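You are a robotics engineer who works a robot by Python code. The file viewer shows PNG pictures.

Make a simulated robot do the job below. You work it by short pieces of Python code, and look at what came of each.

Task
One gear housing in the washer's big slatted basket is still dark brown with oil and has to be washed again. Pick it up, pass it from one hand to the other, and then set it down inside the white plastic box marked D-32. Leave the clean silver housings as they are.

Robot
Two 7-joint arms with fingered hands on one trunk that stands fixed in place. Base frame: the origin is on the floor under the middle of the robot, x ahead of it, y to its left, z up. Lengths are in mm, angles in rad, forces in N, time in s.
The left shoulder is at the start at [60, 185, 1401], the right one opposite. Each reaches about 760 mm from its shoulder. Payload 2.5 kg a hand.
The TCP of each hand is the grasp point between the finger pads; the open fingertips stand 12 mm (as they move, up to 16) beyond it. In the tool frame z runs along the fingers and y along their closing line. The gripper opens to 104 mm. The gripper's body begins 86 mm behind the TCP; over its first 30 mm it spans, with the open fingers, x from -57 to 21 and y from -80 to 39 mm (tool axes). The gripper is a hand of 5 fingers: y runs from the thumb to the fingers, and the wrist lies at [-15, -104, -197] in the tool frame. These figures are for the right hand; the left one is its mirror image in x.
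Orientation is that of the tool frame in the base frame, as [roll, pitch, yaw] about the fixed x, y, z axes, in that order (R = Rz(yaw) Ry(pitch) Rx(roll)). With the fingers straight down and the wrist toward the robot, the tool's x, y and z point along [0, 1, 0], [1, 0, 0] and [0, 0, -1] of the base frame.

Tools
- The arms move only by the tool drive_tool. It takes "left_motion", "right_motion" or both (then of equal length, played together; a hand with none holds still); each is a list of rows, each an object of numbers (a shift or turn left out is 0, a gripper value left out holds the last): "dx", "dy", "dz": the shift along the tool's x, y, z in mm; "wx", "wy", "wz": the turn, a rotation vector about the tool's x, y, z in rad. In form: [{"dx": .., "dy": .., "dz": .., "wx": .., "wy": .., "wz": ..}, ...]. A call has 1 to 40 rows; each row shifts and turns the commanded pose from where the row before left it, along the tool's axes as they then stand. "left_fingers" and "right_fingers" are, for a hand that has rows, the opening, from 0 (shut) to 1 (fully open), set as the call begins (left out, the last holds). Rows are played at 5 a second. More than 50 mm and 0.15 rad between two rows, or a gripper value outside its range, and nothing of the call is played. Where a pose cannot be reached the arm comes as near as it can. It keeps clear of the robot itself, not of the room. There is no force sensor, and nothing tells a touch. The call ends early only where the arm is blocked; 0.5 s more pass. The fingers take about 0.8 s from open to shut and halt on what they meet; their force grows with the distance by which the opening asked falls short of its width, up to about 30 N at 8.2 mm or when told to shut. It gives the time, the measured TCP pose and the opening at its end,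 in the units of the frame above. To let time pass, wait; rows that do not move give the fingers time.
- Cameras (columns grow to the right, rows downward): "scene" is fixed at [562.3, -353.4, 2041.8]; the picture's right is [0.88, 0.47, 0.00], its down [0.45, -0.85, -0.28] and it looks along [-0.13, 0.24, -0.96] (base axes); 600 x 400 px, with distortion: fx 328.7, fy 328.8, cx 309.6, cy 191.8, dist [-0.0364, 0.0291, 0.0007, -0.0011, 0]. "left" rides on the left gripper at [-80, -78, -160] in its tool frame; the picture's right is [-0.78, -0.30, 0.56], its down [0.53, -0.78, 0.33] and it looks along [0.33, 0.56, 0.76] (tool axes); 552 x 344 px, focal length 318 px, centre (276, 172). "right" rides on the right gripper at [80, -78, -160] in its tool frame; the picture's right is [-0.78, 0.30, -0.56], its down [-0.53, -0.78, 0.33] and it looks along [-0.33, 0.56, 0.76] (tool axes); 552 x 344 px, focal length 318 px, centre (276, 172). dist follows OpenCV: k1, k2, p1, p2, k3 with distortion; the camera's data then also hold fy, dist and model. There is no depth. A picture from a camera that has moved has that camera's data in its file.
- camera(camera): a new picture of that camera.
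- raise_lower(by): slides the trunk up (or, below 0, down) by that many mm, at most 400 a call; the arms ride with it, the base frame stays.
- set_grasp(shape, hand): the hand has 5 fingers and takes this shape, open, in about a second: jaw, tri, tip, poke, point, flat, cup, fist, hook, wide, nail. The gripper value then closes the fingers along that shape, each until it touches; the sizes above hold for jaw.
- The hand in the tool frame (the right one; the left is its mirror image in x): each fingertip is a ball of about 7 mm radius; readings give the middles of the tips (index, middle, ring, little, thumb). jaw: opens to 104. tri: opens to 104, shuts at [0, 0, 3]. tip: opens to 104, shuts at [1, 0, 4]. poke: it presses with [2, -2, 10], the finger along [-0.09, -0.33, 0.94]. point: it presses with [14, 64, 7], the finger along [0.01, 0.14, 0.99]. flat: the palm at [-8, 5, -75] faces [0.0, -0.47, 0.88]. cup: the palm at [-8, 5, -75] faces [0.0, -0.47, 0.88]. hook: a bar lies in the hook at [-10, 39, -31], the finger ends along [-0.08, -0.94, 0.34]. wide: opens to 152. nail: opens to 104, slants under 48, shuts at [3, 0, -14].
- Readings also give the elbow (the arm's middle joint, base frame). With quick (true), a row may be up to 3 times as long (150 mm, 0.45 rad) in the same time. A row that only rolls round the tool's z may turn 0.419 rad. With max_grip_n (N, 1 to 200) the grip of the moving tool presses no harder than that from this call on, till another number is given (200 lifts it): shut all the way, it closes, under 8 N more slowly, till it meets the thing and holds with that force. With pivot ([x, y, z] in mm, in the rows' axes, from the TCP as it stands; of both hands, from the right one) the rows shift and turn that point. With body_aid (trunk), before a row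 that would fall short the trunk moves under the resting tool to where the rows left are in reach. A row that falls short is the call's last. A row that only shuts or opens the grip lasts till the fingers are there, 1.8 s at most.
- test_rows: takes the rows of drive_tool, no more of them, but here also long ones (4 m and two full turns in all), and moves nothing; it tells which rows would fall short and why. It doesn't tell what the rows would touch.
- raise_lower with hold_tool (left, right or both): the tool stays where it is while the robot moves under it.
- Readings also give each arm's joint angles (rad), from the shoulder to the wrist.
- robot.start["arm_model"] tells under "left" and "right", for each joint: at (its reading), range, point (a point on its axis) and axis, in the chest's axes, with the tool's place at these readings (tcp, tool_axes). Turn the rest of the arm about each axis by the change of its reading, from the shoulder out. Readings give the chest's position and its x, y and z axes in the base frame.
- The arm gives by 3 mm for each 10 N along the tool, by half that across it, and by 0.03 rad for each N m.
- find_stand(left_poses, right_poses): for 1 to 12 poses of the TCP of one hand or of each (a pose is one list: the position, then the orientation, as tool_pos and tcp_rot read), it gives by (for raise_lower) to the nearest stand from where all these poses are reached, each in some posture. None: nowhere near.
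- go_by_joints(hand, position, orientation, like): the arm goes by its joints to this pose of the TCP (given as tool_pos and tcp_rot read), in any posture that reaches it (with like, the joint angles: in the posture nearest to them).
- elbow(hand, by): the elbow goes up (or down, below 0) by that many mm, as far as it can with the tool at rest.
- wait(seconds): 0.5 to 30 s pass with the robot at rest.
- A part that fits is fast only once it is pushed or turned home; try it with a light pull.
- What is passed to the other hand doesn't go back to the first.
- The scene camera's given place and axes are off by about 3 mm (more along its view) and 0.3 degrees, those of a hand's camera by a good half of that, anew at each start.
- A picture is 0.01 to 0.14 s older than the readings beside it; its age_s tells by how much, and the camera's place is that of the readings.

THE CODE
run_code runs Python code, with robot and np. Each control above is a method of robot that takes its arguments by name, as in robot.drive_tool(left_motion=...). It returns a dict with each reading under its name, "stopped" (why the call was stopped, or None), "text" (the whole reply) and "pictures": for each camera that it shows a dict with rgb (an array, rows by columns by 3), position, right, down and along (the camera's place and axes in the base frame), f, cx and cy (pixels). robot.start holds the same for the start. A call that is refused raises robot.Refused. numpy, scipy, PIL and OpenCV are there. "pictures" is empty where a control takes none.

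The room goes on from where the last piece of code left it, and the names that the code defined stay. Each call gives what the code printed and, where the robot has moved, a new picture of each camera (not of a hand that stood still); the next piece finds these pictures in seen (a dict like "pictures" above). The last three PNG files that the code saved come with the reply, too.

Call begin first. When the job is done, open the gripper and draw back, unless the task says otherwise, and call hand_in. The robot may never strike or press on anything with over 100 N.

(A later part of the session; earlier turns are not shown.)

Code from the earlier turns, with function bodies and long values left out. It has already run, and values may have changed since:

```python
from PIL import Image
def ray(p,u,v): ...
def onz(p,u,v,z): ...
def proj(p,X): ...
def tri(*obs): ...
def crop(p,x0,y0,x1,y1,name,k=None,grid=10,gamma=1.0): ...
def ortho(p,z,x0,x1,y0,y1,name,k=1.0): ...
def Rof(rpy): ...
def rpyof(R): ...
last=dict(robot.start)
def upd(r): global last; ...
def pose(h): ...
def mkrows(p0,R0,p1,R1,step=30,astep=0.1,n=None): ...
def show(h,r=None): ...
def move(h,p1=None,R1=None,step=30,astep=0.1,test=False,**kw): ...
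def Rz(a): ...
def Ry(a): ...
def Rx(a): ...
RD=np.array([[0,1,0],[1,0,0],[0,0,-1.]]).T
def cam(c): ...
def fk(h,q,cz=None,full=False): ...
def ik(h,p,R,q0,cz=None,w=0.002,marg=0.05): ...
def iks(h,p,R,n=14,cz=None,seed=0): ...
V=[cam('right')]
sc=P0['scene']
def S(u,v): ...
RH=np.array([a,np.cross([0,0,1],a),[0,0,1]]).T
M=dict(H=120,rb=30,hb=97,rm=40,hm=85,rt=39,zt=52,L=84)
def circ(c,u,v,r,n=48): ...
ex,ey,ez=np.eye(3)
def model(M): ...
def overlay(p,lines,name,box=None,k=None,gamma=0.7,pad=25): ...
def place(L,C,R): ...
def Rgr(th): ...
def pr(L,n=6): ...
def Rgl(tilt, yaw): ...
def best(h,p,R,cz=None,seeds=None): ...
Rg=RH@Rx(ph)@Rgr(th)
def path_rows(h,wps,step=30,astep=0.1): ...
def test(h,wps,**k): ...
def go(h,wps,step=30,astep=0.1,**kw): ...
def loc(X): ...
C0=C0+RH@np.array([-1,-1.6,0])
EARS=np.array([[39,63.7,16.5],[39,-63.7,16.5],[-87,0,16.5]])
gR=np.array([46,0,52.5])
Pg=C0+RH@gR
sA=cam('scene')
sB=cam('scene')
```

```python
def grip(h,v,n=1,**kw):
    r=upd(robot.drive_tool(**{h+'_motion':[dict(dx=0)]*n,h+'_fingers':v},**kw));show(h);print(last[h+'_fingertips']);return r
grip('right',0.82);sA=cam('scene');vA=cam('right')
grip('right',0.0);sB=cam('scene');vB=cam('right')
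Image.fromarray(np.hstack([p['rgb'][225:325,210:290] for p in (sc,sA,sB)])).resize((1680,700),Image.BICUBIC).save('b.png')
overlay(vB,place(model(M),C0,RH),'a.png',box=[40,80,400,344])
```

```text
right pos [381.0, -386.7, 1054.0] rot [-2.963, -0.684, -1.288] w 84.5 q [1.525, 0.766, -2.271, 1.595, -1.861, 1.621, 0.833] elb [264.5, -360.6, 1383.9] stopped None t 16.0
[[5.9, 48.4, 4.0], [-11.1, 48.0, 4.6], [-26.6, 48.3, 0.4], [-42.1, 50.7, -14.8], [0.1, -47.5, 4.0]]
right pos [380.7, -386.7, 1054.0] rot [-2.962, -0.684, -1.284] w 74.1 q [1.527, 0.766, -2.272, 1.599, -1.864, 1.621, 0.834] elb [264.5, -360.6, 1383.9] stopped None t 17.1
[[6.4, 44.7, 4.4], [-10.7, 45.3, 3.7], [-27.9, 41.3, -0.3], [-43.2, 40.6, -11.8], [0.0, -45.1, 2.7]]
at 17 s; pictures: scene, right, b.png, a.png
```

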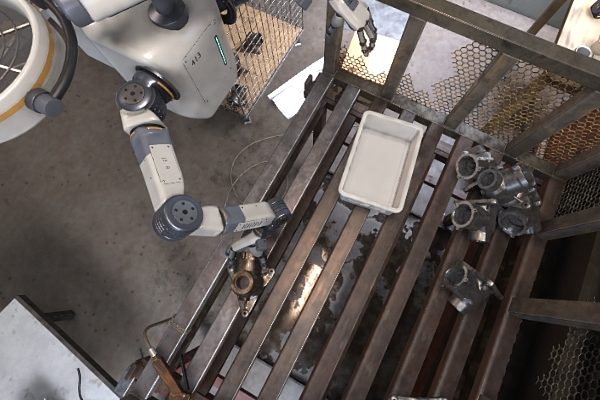

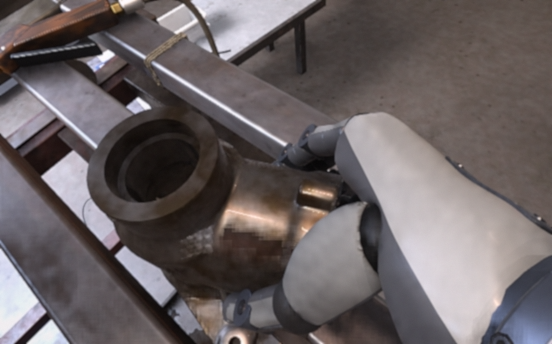

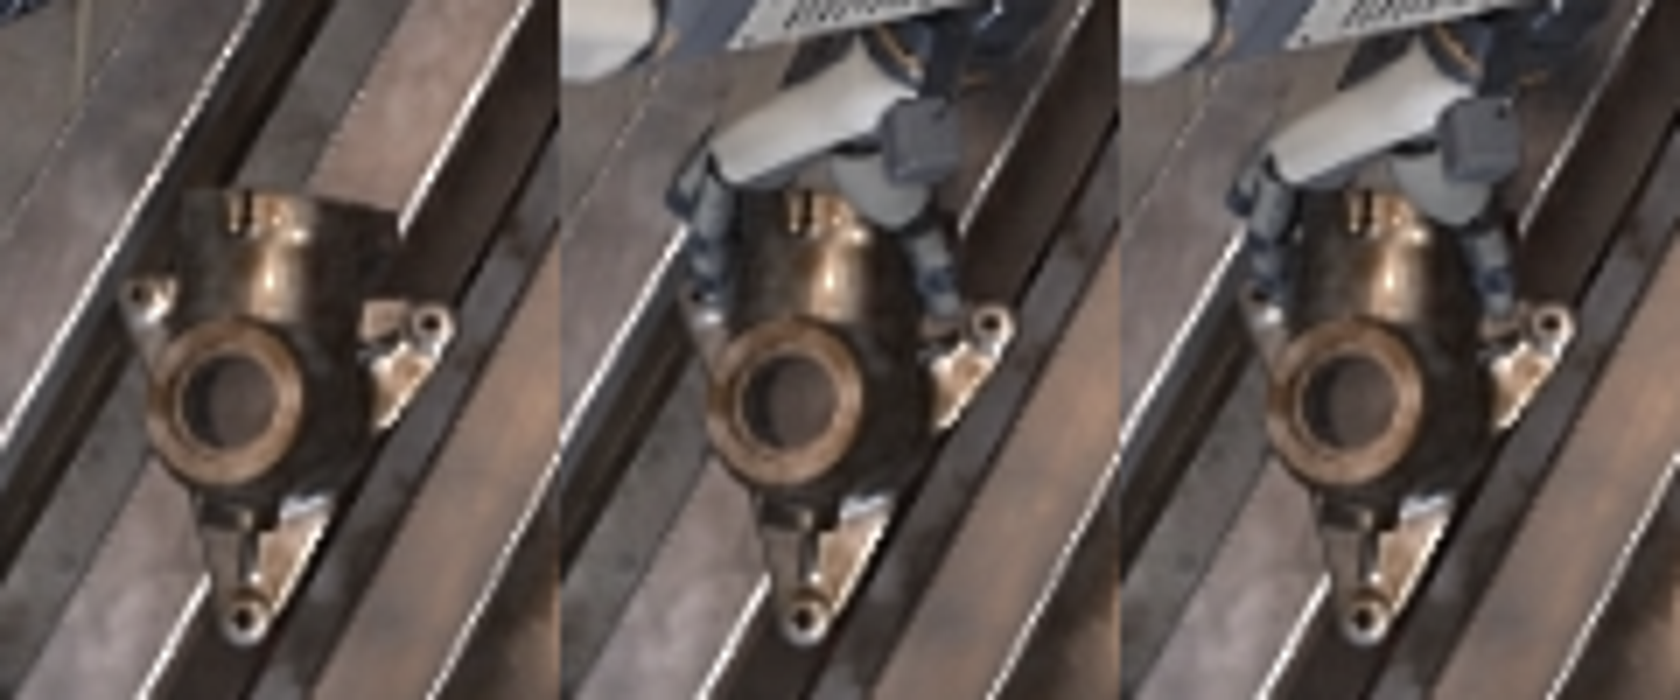

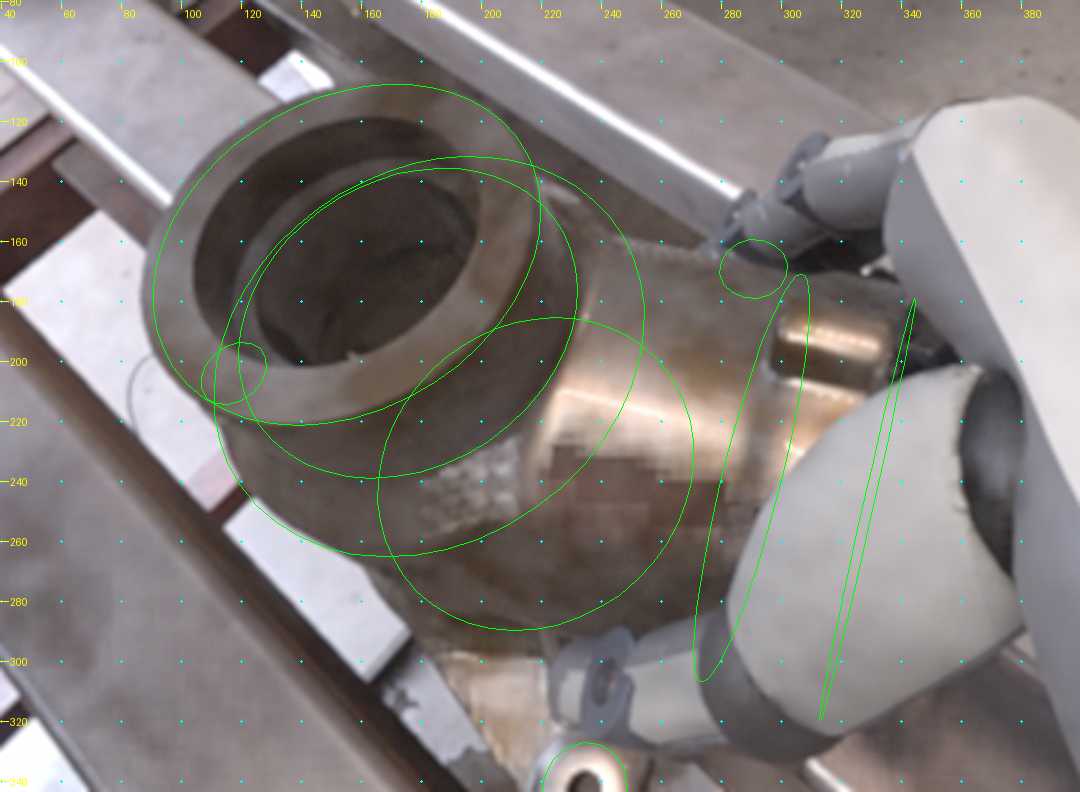

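```python
pG,RG=pose('right')
T_R=RG.T@RH; T_p=RG.T@(C0-pG)   # housing in right tool frame
def hous(h='right'):
    p,R=pose(h); return p+R@T_p,R@T_R
vG=vB
go('right',[(pG+[0,0,22],RG)],step=4)
v1=cam('right');upd(robot.wait(seconds=1.5));v2=cam('right');print(last['right_fingertips'],last['right_width'])
overlay(v2,place(model(M),*hous()),'a.png',box=[40,80,400,344])
Image.fromarray(np.hstack([p['rgb'][90:344,70:380] for p in (vG,v1,v2)])).resize((1860,508),Image.BICUBIC).save('b.png')
```

```text
right pos [379.3, -387.7, 1075.9] rot [-2.959, -0.681, -1.295] w 74.7 q [1.585, 0.805, -2.262, 1.656, -1.85, 1.67, 0.827] elb [257.6, -365.6, 1396.8] stopped None t 18.7
[[4.8, 44.7, 4.0], [-11.8, 45.2, 3.6], [-27.8, 41.6, 0.0], [-43.4, 42.3, -13.1], [0.0, -45.1, 2.7]] 74.7
at 20 s; pictures: scene, right, a.png, b.png
```

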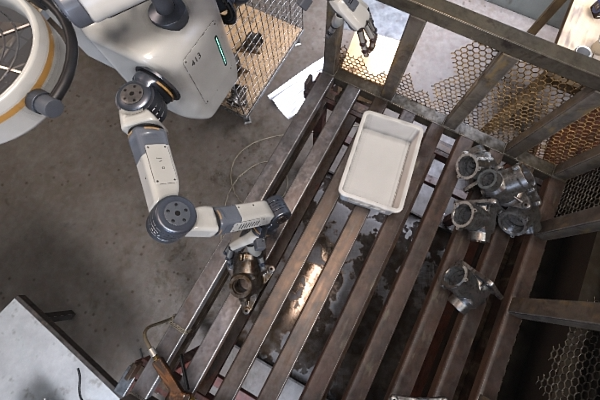

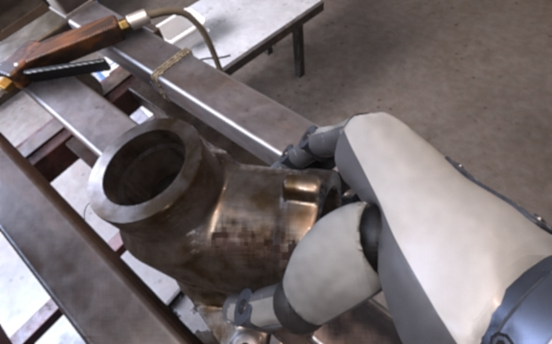

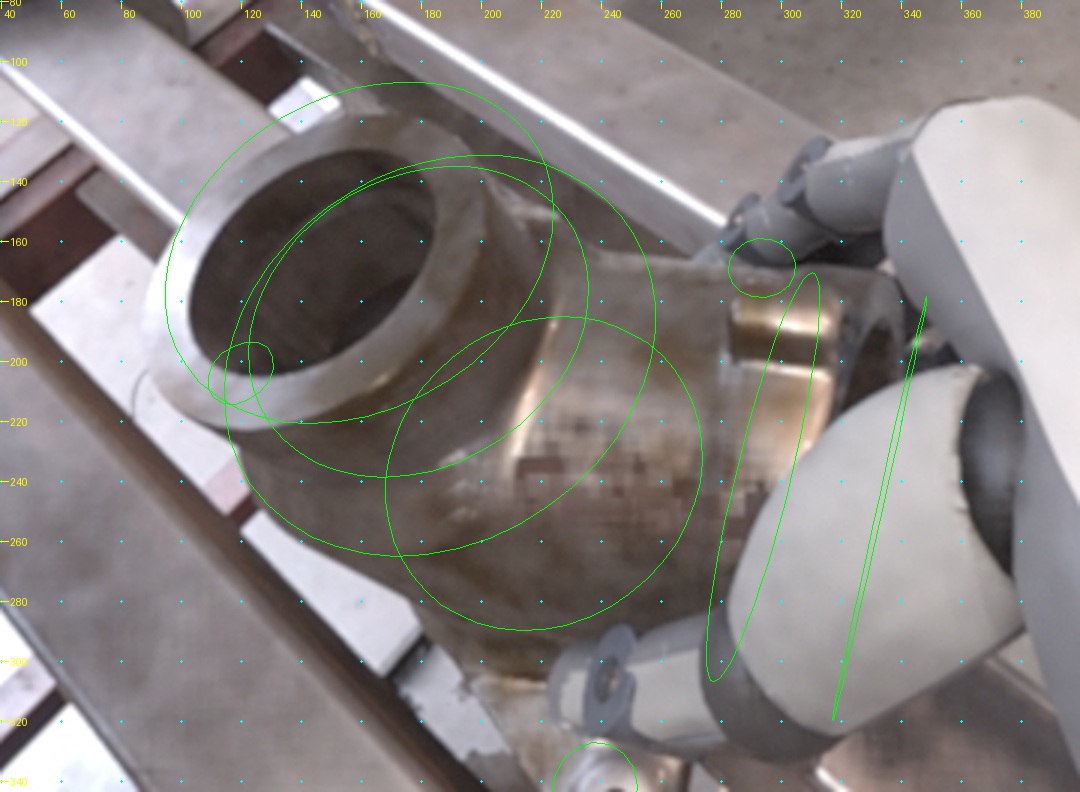

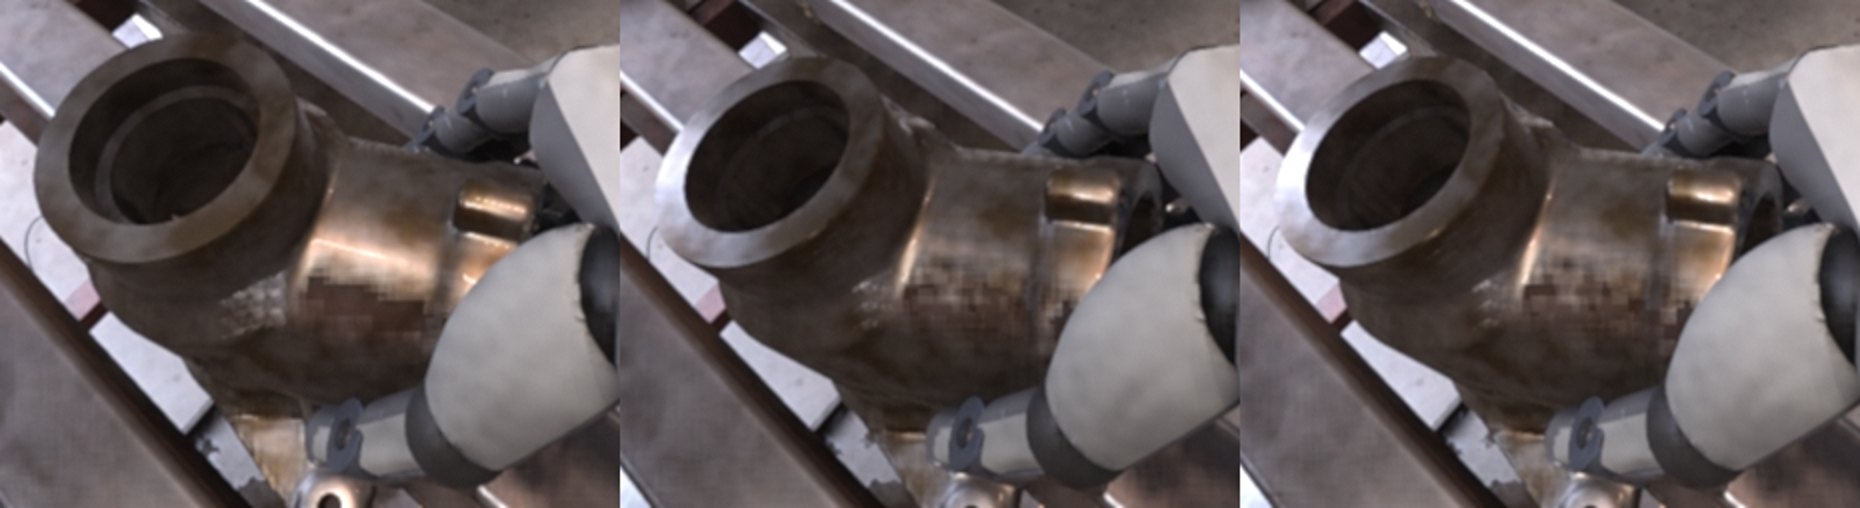

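```python
go('right',[(pG+[0,0,0.5],RG)],step=3)
v2=cam('right');sB=cam('scene');print(last['right_fingertips'],last['right_width'])
overlay(v2,place(model(M),*hous()),'a.png',box=[40,80,400,344])
Image.fromarray(np.hstack([p['rgb'][225:325,210:290] for p in (sc,sB)])).resize((1120,700),Image.BICUBIC).save('b.png')
ortho(sc,998,280,560,-580,-280,'c.png',3.5)
```

```text
right pos [380.8, -385.0, 1054.5] rot [-2.965, -0.696, -1.283] w 74.8 q [1.524, 0.763, -2.267, 1.6, -1.871, 1.635, 0.843] elb [265.9, -361.7, 1386.9] stopped None t 22.2
[[5.4, 45.4, 3.4], [-11.3, 45.5, 4.2], [-27.3, 42.0, 1.3], [-44.1, 39.7, -11.3], [-1.0, -44.8, 3.3]] 74.8
at 22 s; pictures: scene, right, a.png, b.png, c.png
```

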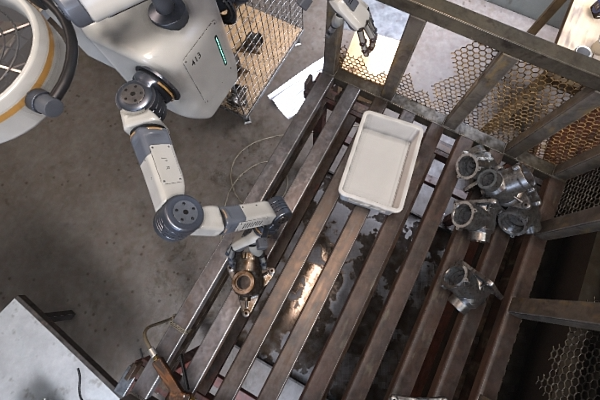

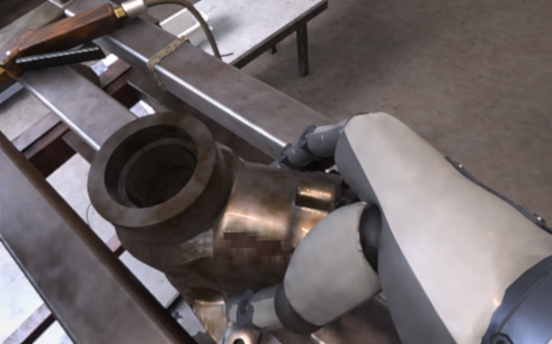

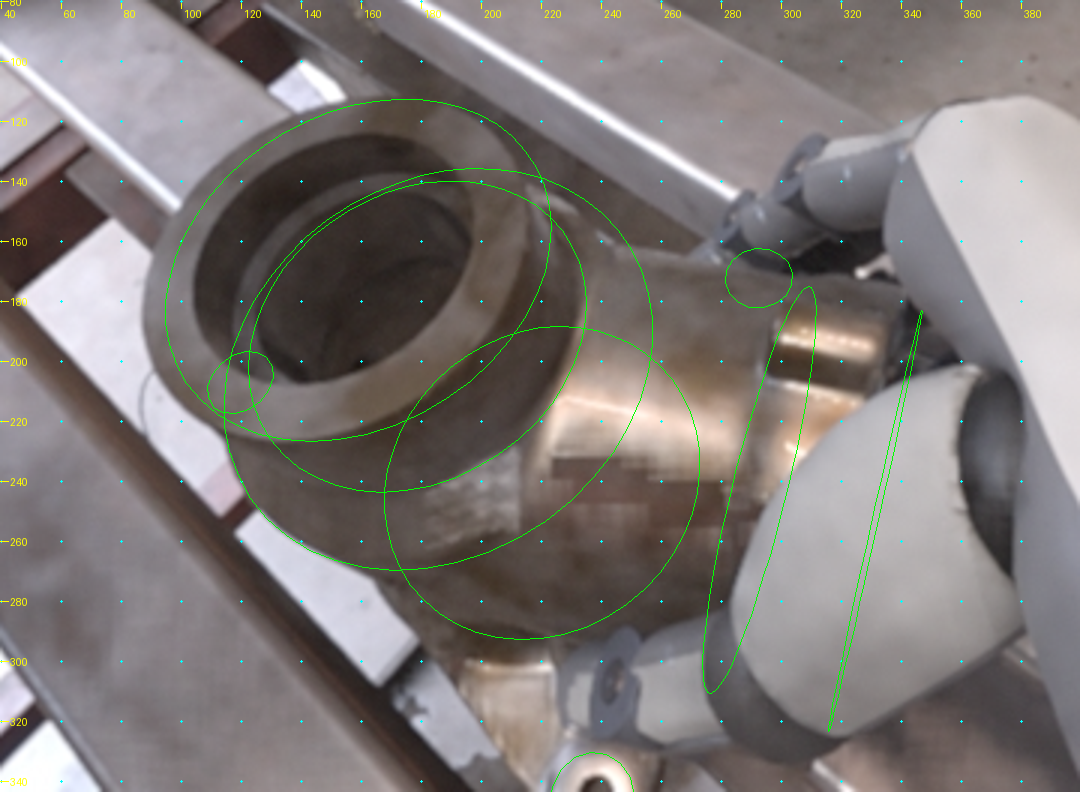

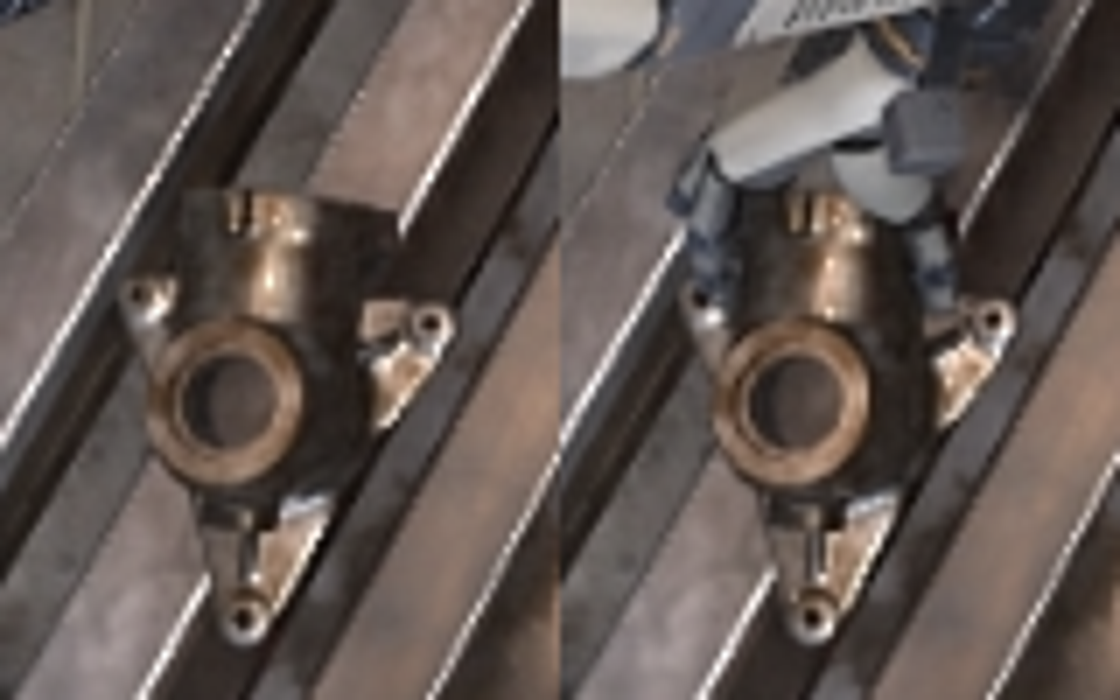

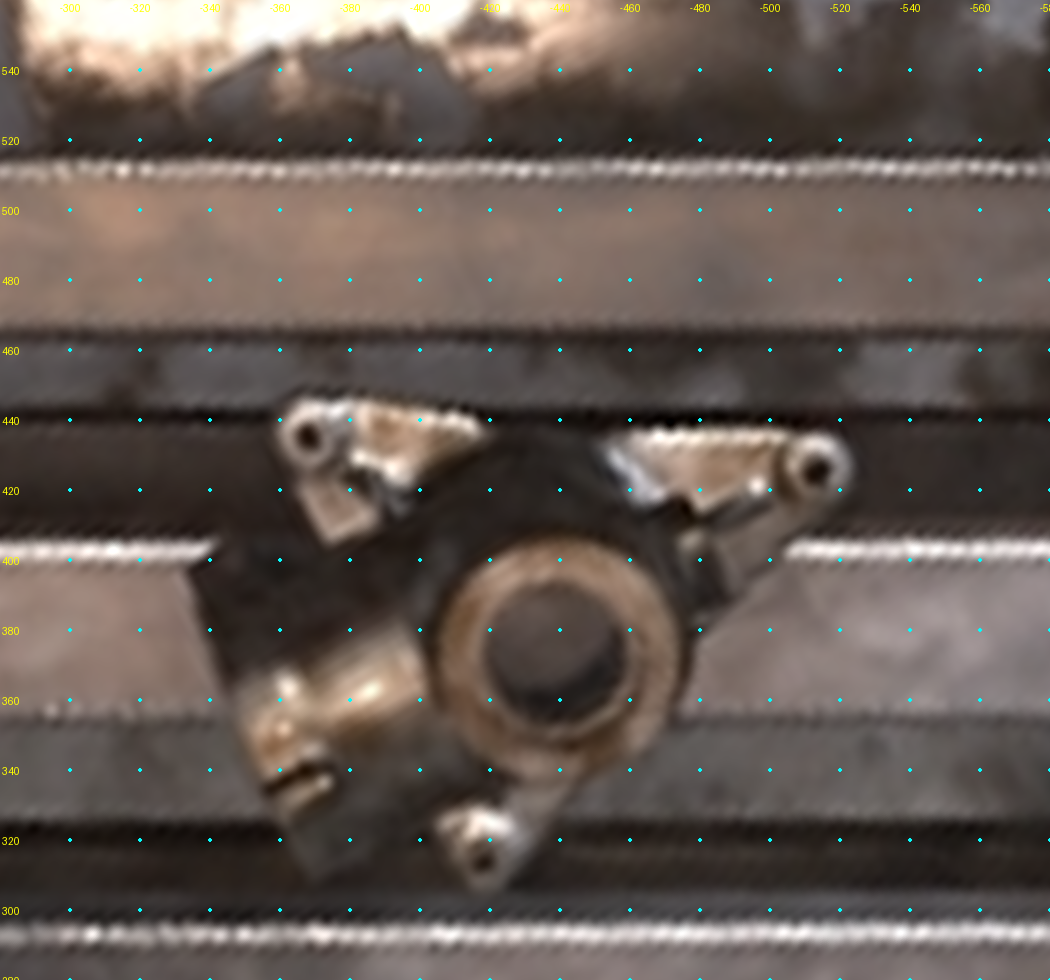

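```python
p,R=pose('right')
com=C0+RH@np.array([11,0,0.])+[1,1,0]
def yawW(ang,shift,n=5):
    return [(com+np.array(shift)*i/n+Rz(ang*i/n)@(p-com),Rz(ang*i/n)@R) for i in range(1,n+1)]
W=yawW(np.radians(-30),[-10,8,1.])
test('right',W+[(W[-1][0]-100*W[-1][1][:,2],W[-1][1])])
RH2=Rz(np.radians(-30))@RH;C2=com+[-10,8,0]-RH2@np.array([11,0,0.]);print(C2)
def Rgg(th):  # right tool in housing frame, from the closed side
    z=np.array([np.sin(th),0,-np.cos(th)]);x=np.array([np.cos(th),0,np.sin(th)]);return np.array([x,np.cross(z,x),z]).T
R2=RH2@Rgg(np.radians(60));P2=C2+RH2@np.array([10,0,60.])
seeds2=[np.array([0.5,1,-0.5,1.0,0.5,-0.8,1.5]),np.array([0.5,1,-0.5,1.0,-2.5,0.8,-1.5]),np.array([0.2,0.8,0.5,1.0,-1.5,0.8,-1.5]),np.array([0.2,0.8,0.5,1.0,1.5,-0.8,0.5]),np.array([0.2,1.2,0,1.0,0,0.5,0])]
for cz in (1400,1280):
    for back in (0,80):
        print(cz,back);pr(best('right',P2-back*R2[:,2],R2,cz,seeds2))
```

```text
14 every row is in reach
right fingertips at the last pose, as now bent (base frame): [[341.0, -312.0, 1126.0], [344.0, -300.0, 1116.0], [350.0, -285.0, 1108.0], [355.0, -266.0, 1107.0], [431.0, -317.0, 1135.0]]
[ 382.214 -420.547 1000.   ]
1400 0
   0.69 [ 0.161  1.179 -0.632  0.789 -0.218  1.174  2.312] [  94. -430. 1290.] [ 256. -574. 1146.]
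   0.68 [ 0.034  0.918  0.152  0.789  2.178 -1.329 -0.587] [  85. -401. 1239.] [ 256. -574. 1146.]
   0.63 [ 0.029  0.94   0.102  0.789  2.235 -1.311 -0.601] [  84. -404. 1243.] [ 256. -574. 1146.]
   0.35 [ 0.99   1.235 -2.152  0.789 -2.51  -1.237 -1.148] [ 141. -434. 1333.] [ 256. -574. 1146.]
1400 80
1280 0
   0.69 [-0.264  1.048  0.511  1.229  2.17  -1.299 -0.202] [  43. -424. 1153.] [ 256. -574. 1146.]
   0.68 [-0.268  1.052  0.508  1.229  2.177 -1.295 -0.205] [  43. -424. 1154.] [ 256. -574. 1146.]
   0.67 [-0.484  1.769 -0.41   1.229  0.461  1.1    2.166] [  97. -451. 1311.] [ 256. -574. 1146.]
1280 80
   0.5 [ 0.009  1.26   0.254  0.804  2.328 -1.512 -0.346] [  79. -443. 1202.] [ 247. -642. 1186.]
   0.49 [ 0.016  1.251  0.269  0.804  2.306 -1.518 -0.339] [  80. -443. 1200.] [ 247. -642. 1186.]
   0.29 [-0.863  1.747  0.001  0.805  0.378  1.409  2.343] [ 108. -451. 1295.] [ 247. -642. 1186.]
at 22 s; pictures: scene
```

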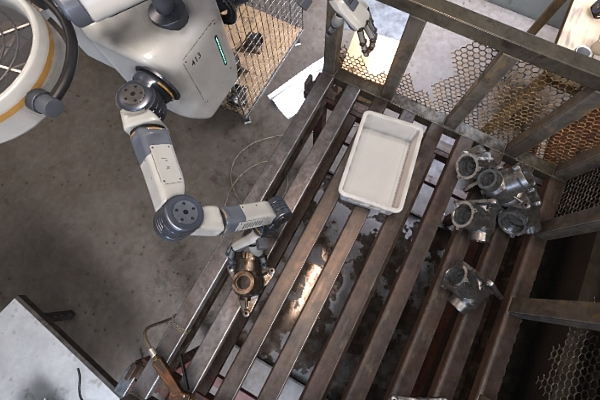

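```python
W=yawW(np.radians(-38),[-11,28,0.5],n=19)
r=test('right',W+[(W[-1][0]-100*W[-1][1][:,2],W[-1][1])])
if 'every row is in reach' in r:
    go('right',W)
    v2=cam('right');sB=cam('scene');print(last['right_fingertips'],last['right_width'])
    overlay(v2,place(model(M),*hous()),'a.png',box=[40,80,400,344])
    overlay(sB,place(model(M),*hous()),'b.png')
    print(hous())
```

```text
23 every row is in reach
right fingertips at the last pose, as now bent (base frame): [[354.0, -287.0, 1126.0], [359.0, -275.0, 1115.0], [367.0, -262.0, 1107.0], [374.0, -243.0, 1106.0], [443.0, -305.0, 1134.0]]
right pos [393.8, -357.3, 1054.9] rot [-2.964, -0.699, -1.947] w 74.6 q [1.363, 0.513, -2.061, 0.895, -1.457, 1.806, 0.929] elb [298.7, -301.6, 1345.6] stopped None t 26.4
[[5.4, 45.4, 3.4], [-11.3, 45.5, 4.2], [-27.3, 42.0, 1.3], [-42.8, 39.3, -11.8], [-0.4, -44.6, 3.3]] 74.6
(array([ 380.187, -401.141, 1001.575]), array([[ 0.27 , -0.963,  0.007],
       [ 0.963,  0.27 ,  0.013],
       [-0.015,  0.003,  1.   ]]))
at 26 s; pictures: scene, right, a.png, b.png
```

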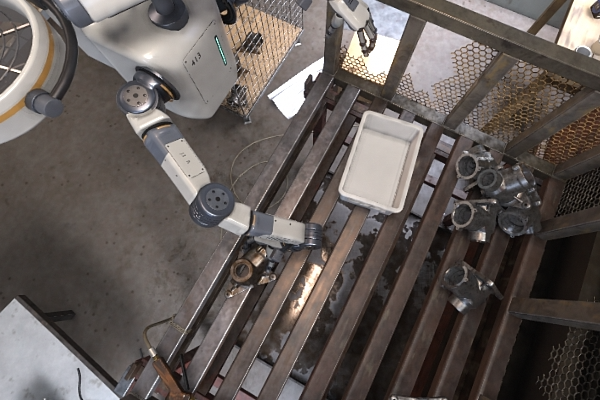

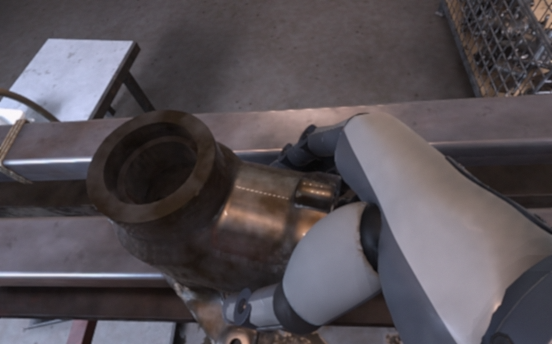

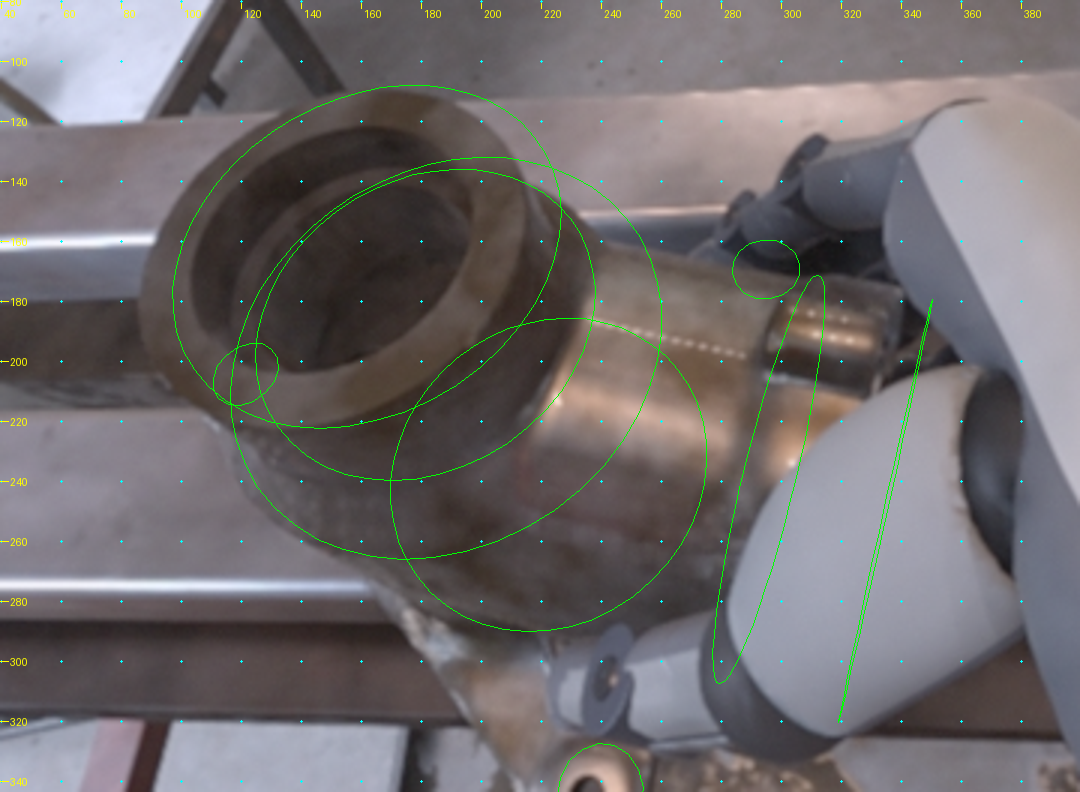

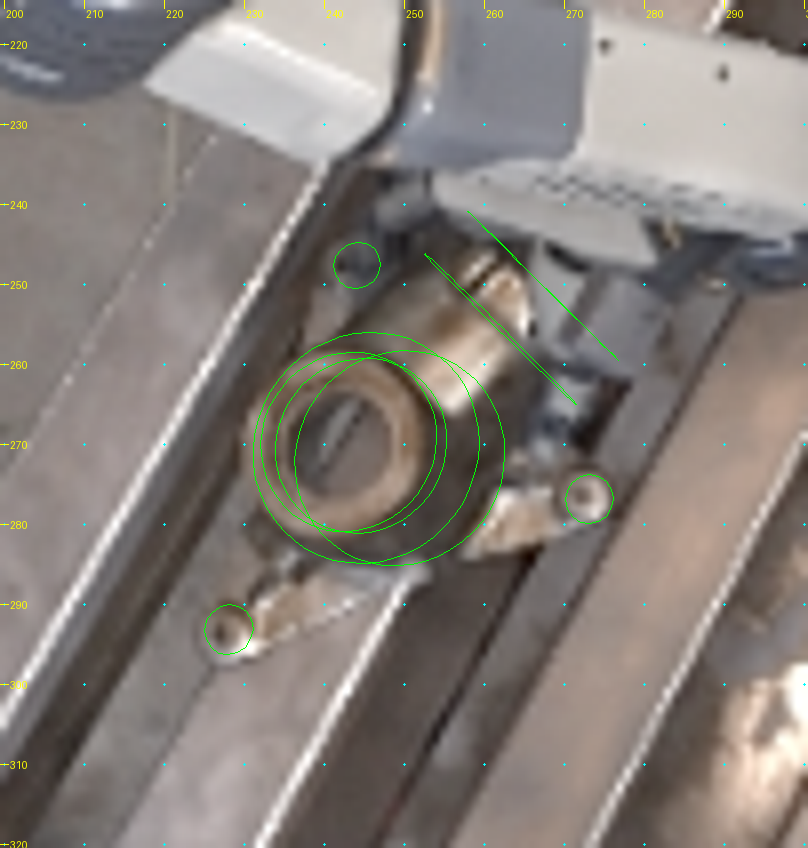

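```python
C2,RH2=hous()
grip('right',0.8);grip('right',1.0)
p,R=pose('right')
go('right',[(p-60*R[:,2],R)],step=10)
U=[cam('right')]
p,R=pose('right')
go('right',[(p-40*R[:,2]+[0,0,60],R)],step=25)
U.append(cam('right'));sB=cam('scene')
overlay(U[0],place(model(M),C2,RH2),'a.png');overlay(sB,place(model(M),C2,RH2),'b.png')
```

```text
right pos [393.6, -357.2, 1055.0] rot [-2.965, -0.687, -1.945] w 84.4 q [1.365, 0.52, -2.058, 0.902, -1.454, 1.801, 0.925] elb [296.7, -302.6, 1346.1] stopped None t 27.5
[[5.3, 48.8, 4.7], [-10.3, 49.1, 4.2], [-28.0, 45.5, 1.1], [-44.2, 43.2, -13.3], [-0.1, -49.4, 3.0]]
right pos [393.5, -357.3, 1055.0] rot [-2.965, -0.687, -1.945] w 98.0 q [1.365, 0.522, -2.058, 0.902, -1.454, 1.801, 0.925] elb [296.7, -302.6, 1346.1] stopped None t 32.6
[[5.8, 58.2, 3.0], [-11.5, 58.4, 4.3], [-28.2, 59.0, -0.3], [-43.5, 57.2, -18.4], [0.6, -58.8, 2.4]]
right pos [397.4, -317.9, 1102.8] rot [-2.961, -0.687, -1.947] w 98.0 q [1.47, 0.524, -2.016, 1.059, -1.401, 1.906, 1.059] elb [299.5, -302.4, 1370.7] stopped None t 34.5
right pos [399.0, -292.5, 1191.5] rot [-2.961, -0.687, -1.947] w 98.0 q [1.745, 0.508, -2.126, 1.204, -1.187, 2.005, 1.138] elb [301.5, -299.8, 1436.1] stopped None t 35.9
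at 36 s; pictures: scene, right, a.png, b.png
```

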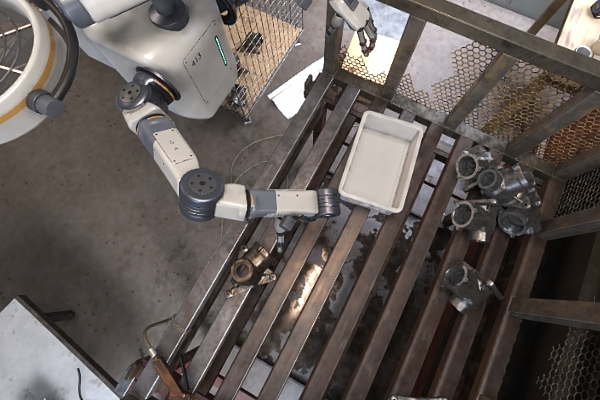

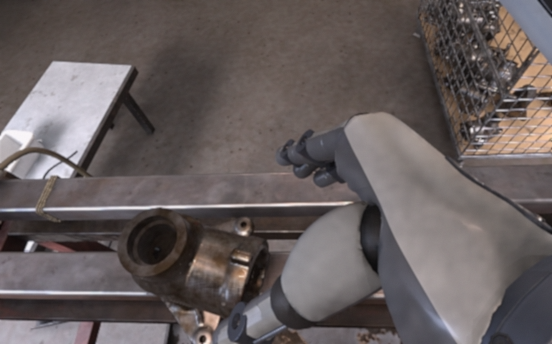

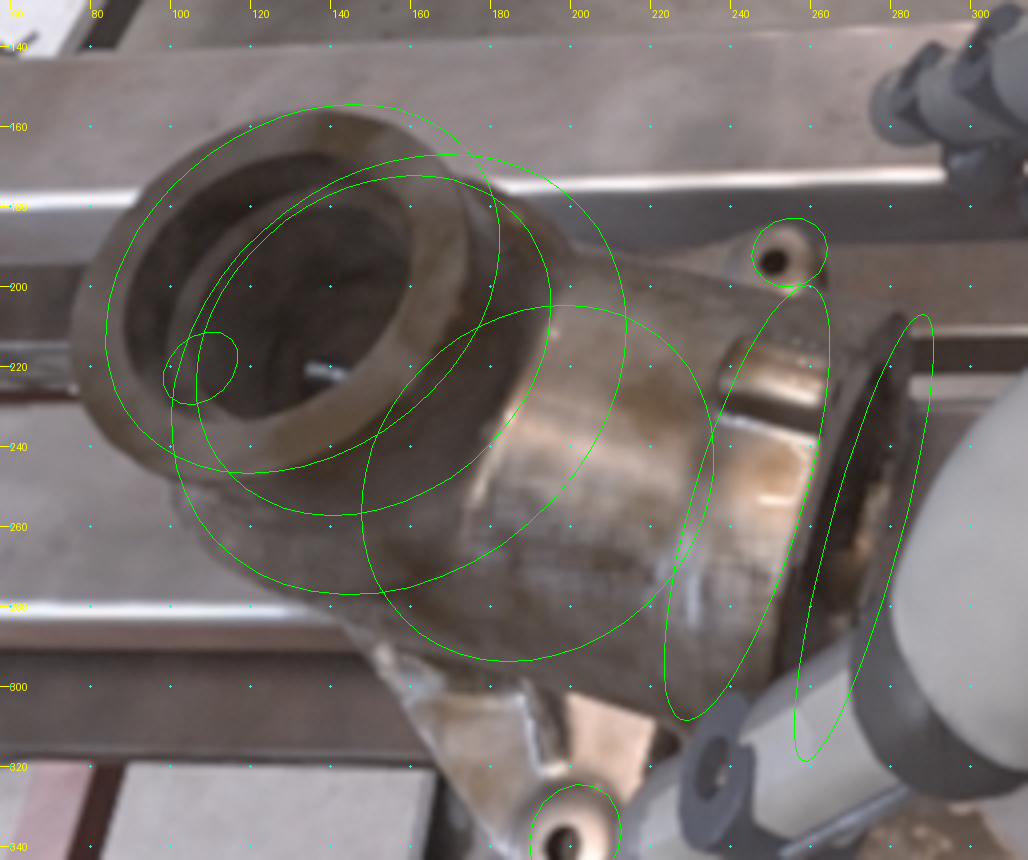

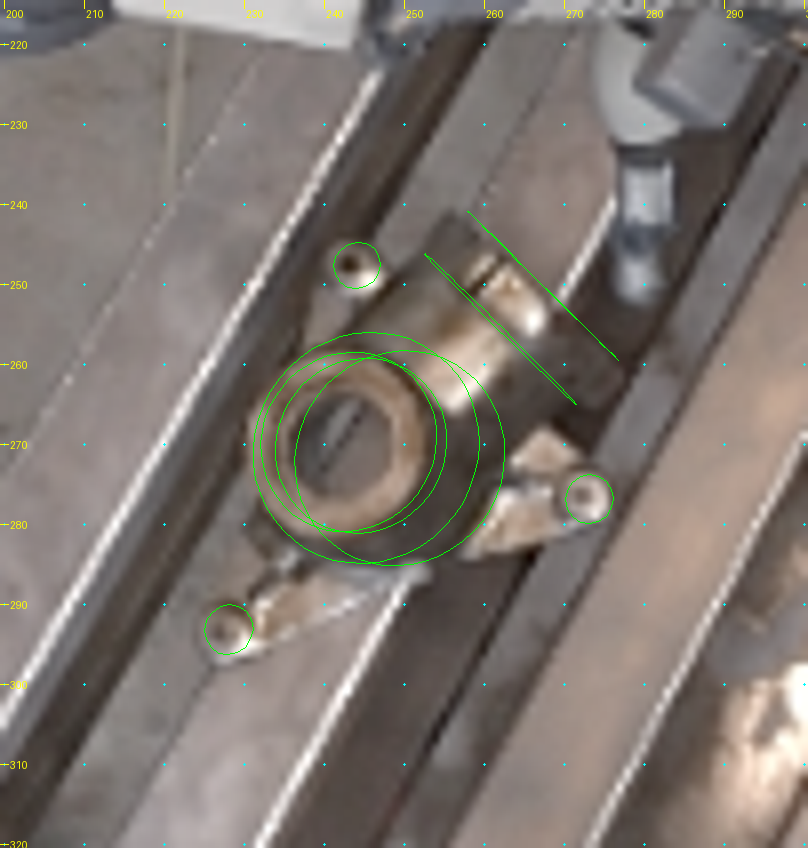

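```python
C2=np.array([379.,-402.5,1000]);RH2=Rz(np.radians(74))
th=np.radians(68)
R2=RH2@Rgg(th);gR=np.array([10,0,60.]);P2=C2+RH2@gR
Pv=P2-90*R2[:,2]+[0,0,170]
print(P2,Pv)
for P in (P2,P2-80*R2[:,2],Pv): pr(best('right',P,R2,None,seeds2));print()
Ch=np.array([480,-30,1150.]);Rh=Rz(np.radians(65))
print('HO');pr(best('right',Ch+Rh@gR,Rh@Rgg(th),None,seeds2))
W=[([420,-330,1280],Rz(-1.7)@RD),([420,-380,1300],Rz(-0.5)@RD)]
test('right',W)
```

```text
[ 381.756 -392.887 1060.   ] [ 358.755 -473.101 1263.715]
   0.84 [ 0.032  1.24  -0.766  0.965  0.218  1.048  2.166] [  78. -435. 1302.] [ 229. -545. 1120.]
   0.7 [-0.141  0.772  0.371  0.966  2.166 -1.234 -0.471] [  52. -378. 1213.] [ 229. -545. 1120.]
   0.61 [-0.16   0.808  0.308  0.966  2.25  -1.202 -0.496] [  50. -384. 1219.] [ 229. -545. 1120.]
   0.42 [ 0.675  1.301 -1.77   0.965 -2.445 -1.138 -1.182] [ 114. -440. 1329.] [ 229. -545. 1120.]

   0.5 [ 0.067  0.962  0.242  0.536  2.265 -1.48  -0.593] [  90. -409. 1253.] [ 209. -617. 1150.]
   0.5 [ 0.067  0.962  0.242  0.536  2.265 -1.48  -0.593] [  90. -409. 1253.] [ 209. -617. 1150.]
   0.5 [ 0.162  1.173 -0.669  0.536 -0.022  1.382  2.345] [  94. -429. 1290.] [ 209. -617. 1150.]

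   0.63 [-0.246  1.909 -0.853  1.114  0.771  1.379  2.258] [  91. -444. 1472.] [ 206. -626. 1324.]
   0.58 [-0.394  1.113  0.83   1.114  2.257 -1.429 -0.049] [  32. -433. 1299.] [ 206. -626. 1324.]
   0.58 [-0.394  1.113  0.83   1.114  2.257 -1.429 -0.049] [  32. -433. 1299.] [ 206. -626. 1324.]

HO
   0.35 [ 0.394  0.705 -0.755  2.161  0.075 -0.785  2.078] [ 156. -349. 1209.] [ 310. -148. 1270.]
   0.35 [ 0.165  0.413 -0.428  2.161  0.237 -0.843  1.585] [ 119. -285. 1158.] [ 310. -148. 1270.]
   0.35 [ 0.153  0.39  -0.409  2.161  0.247 -0.849  1.55 ] [ 117. -280. 1155.] [ 310. -148. 1270.]
   0.08 [ 0.037 -0.021 -0.137  2.162 -2.785  0.984 -2.125] [  90. -176. 1133.] [ 310. -148. 1270.]
   0.08 [ 0.037 -0.021 -0.137  2.162 -2.785  0.984 -2.125] [  90. -176. 1133.] [ 310. -148. 1270.]
31 every row is in reach
right fingertips at the last pose, as now bent (base frame): [[475.0, -402.0, 1297.0], [468.0, -418.0, 1296.0], [460.0, -433.0, 1300.0], [451.0, -445.0, 1319.0], [370.0, -350.0, 1299.0]]
at 38 s; pictures: scene
```

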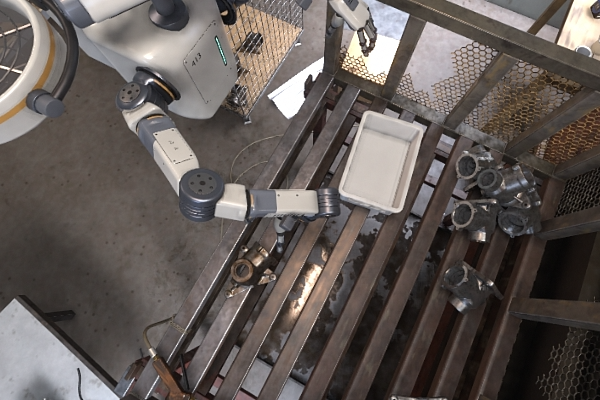

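```python
go('right',W)
Rm=RH2@Rgg(np.radians(45));Pm=np.array([400,-400,1290.])
L=best('right',Pm,Rm,None,[np.array([0.1,1.0,0.4,1.6,1.8,-1.2,0])]);pr(L)
try:
    r=upd(robot.go_by_joints(hand='right',position=Pm.tolist(),orientation=rpyof(Rm).tolist(),like=L[0][1].tolist()));show('right')
except robot.Refused as e: print(e)
print(last['chest position'],last['left_tool_pos'])
```

```text
right pos [421.8, -380.7, 1300.6] rot [-3.14, -0.001, 1.068] w 98.0 q [2.426, 1.47, -2.114, 1.993, -1.911, 1.47, -2.155] elb [96.4, -450.5, 1430.3] stopped None t 46.6
   0.67 [-0.277  1.108  0.842  1.667  1.739 -1.333  0.366] [  43. -433. 1297.] [ 258. -516. 1419.]
right pos [400.4, -400.2, 1289.6] rot [-3.138, -0.785, 1.289] w 98.0 q [-0.347, 1.129, 0.869, 1.67, 1.773, -1.295, 0.36] elb [39.0, -434.4, 1305.1] stopped None t 54.4
[-0.4, 0.0, 1405.0] [362.0, 255.6, 1301.8]
at 54 s; pictures: scene, right
```

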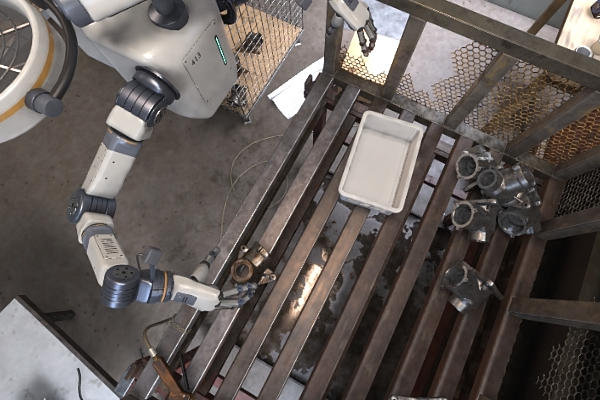

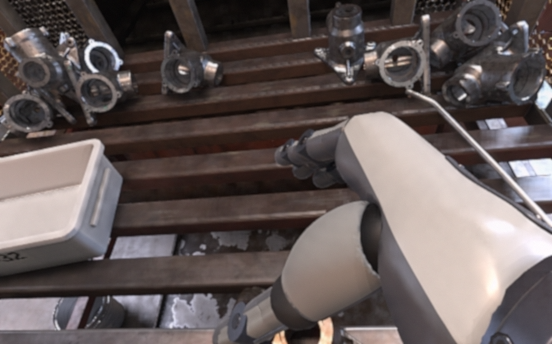

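```python
W=[(P2-95*R2[:,2]+[0,0,100],R2),(P2-85*R2[:,2],R2)]
r=test('right',W+[(P2,R2)])
if 'every row is in reach' in r:
    go('right',W[:1],step=25,right_fingers=1.0);U.append(cam('right'))
    go('right',W[1:],step=20);U.append(cam('right'))
    overlay(U[-1],place(model(M),C2,RH2),'a.png');overlay(U[-2],place(model(M),C2,RH2),'b.png');print(last['right_fingertips'])
```

```text
12 every row is in reach
right fingertips at the last pose, as now bent (base frame): [[439.0, -404.0, 1065.0], [438.0, -409.0, 1049.0], [436.0, -419.0, 1035.0], [427.0, -441.0, 1028.0], [326.0, -375.0, 1059.0]]
right pos [358.8, -478.0, 1195.3] rot [3.132, -1.191, 1.302] w 98.0 q [-0.113, 0.969, 0.723, 0.925, 2.032, -1.539, -0.202] elb [58.9, -417.0, 1260.9] stopped None t 58.2
right pos [359.3, -466.8, 1091.0] rot [-3.134, -1.186, 1.285] w 98.0 q [0.133, 0.887, 0.531, 0.508, 1.925, -1.573, -0.56] elb [98.8, -399.7, 1248.3] stopped None t 59.9
[[5.8, 58.2, 3.0], [-11.5, 58.4, 4.3], [-28.2, 59.0, -0.3], [-43.5, 57.2, -18.4], [0.7, -58.1, 2.6]]
at 60 s; pictures: scene, right, a.png, b.png
```

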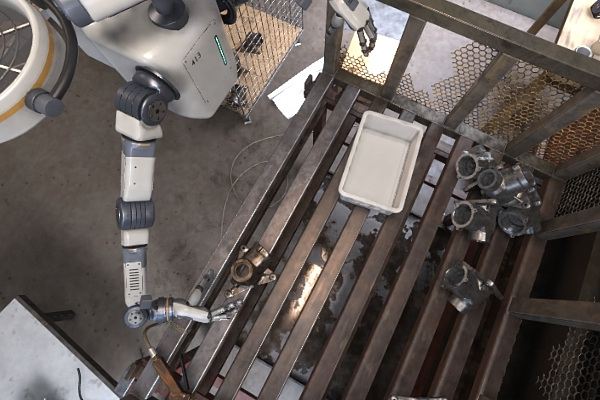

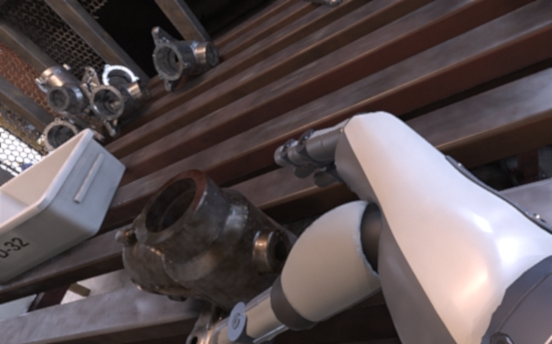

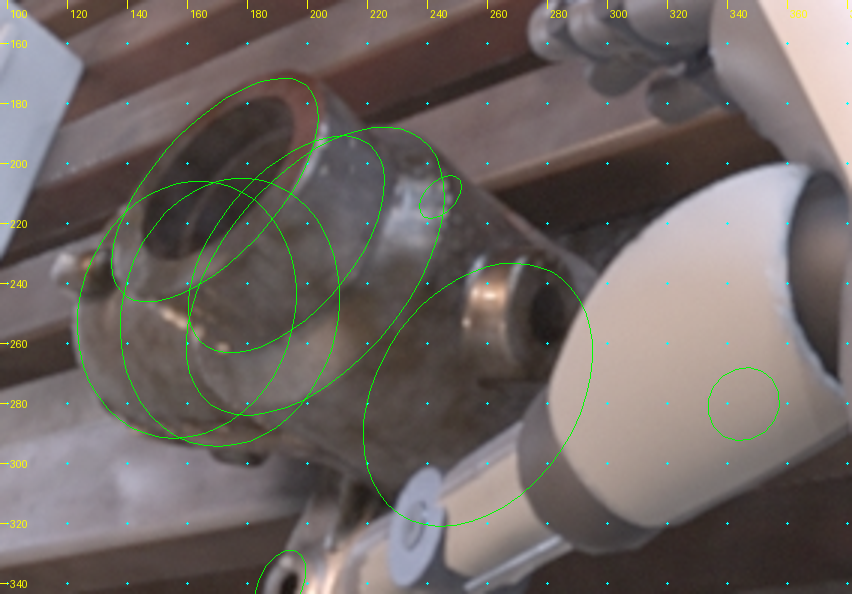

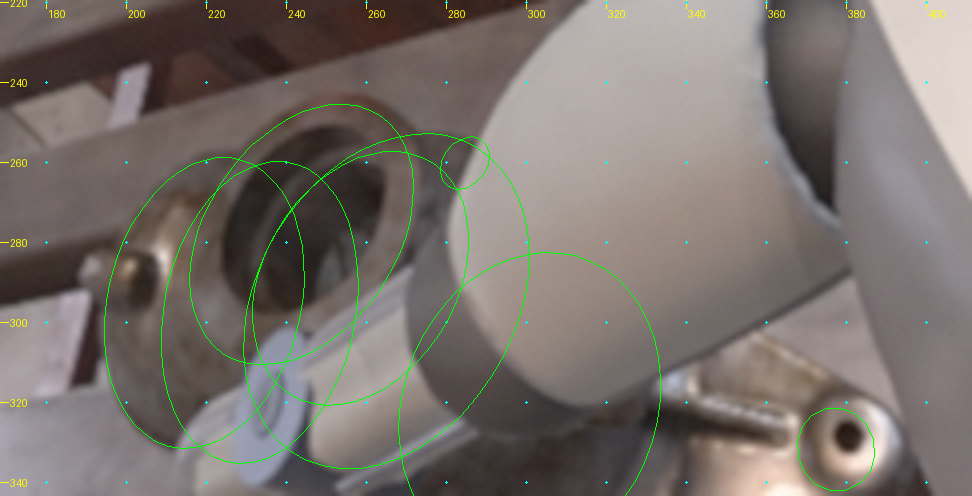

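```python
ct=dict(position=np.array([80,-78,-160.]),right=np.array([-0.776,0.297,-0.557]),down=np.array([-0.535,-0.776,0.333]),along=np.array([-0.334,0.556,0.761]),f=318.4,cx=276,cy=172)
def onx(u,v,x=0):
    o,d=ray(ct,u,v);return o+d*(x-o[0])/d[0]
for nm,uv in dict(base=(370,238),mcp=(292,300),ip=(238,320),inner1=(281,280),inner2=(300,235),inner3=(330,210),inner4=(360,201),outer1=(320,320),outer2=(378,288)).items(): print(nm,onx(*uv),onx(*uv,5))
def model(M):
    L=[circ([0,0,M['H']],ex,ey,M['rb']),circ([0,0,M['hb']],ex,ey,M['rb']),circ([0,0,M['hm']],ex,ey,M['rm']),
       circ([M['L'],0,M['zt']],ey,ez,M['rt']),circ([-52,0,M['zt']],ey,ez,14)]
    L+=[circ(e,ex,ey,9,16) for e in EARS]
    return L
overlay(U[-1],place(model(M),C2,RH2),'a.png')
for t,g in ((68,[10,0,60]),(60,[10,0,60]),(68,[6,0,62])):
    Rt=Rgg(np.radians(t));print(t,g,[(Rt.T@(np.array(q)-g)).round() for q in ([-52,0,68.5],[-52,14,54.5],[-52,0,40],[-40,0,85],[-28,28,70],[-30,0,119],[-87,0,17])])
```

```text
base [  0.    -20.691 -80.998] [  5.    -24.272 -85.936]
mcp [  0.    -42.771 -42.071] [  5.    -44.973 -49.442]
ip [  0.    -51.906   0.347] [  5.    -53.536  -9.675]
inner1 [  0.    -32.903 -28.823] [  5.    -35.721 -37.021]
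inner2 [  0.   -9.8 -34. ] [  5.    -14.062 -41.875]
inner3 [  0.     -0.372 -53.283] [  5.     -5.224 -59.953]
inner4 [  0.     -1.238 -72.247] [  5.     -6.035 -77.732]
outer1 [  0.    -50.595 -62.735] [  5.    -52.308 -68.814]
outer2 [  0.    -40.091 -87.575] [  5.    -42.46  -92.102]
68 [10, 0, 60] [array([-15.,   0., -61.]), array([-28., -14., -55.]), array([-42.,   0., -50.]), array([  4.,   0., -56.]), array([ -5., -28., -39.]), array([ 40.,   0., -59.]), array([-76.,   0., -74.])]
60 [10, 0, 60] [array([-24.,   0., -58.]), array([-36., -14., -51.]), array([-48.,   0., -44.]), array([ -3.,   0., -56.]), array([-10., -28., -38.]), array([ 31.,   0., -64.]), array([-86.,   0., -63.])]
68 [6, 0, 62] [array([-16.,   0., -56.]), array([-29., -14., -51.]), array([-42.,   0., -46.]), array([  4.,   0., -51.]), array([ -5., -28., -35.]), array([ 39.,   0., -55.]), array([-77.,   0., -69.])]
at 60 s; pictures: a.png
```

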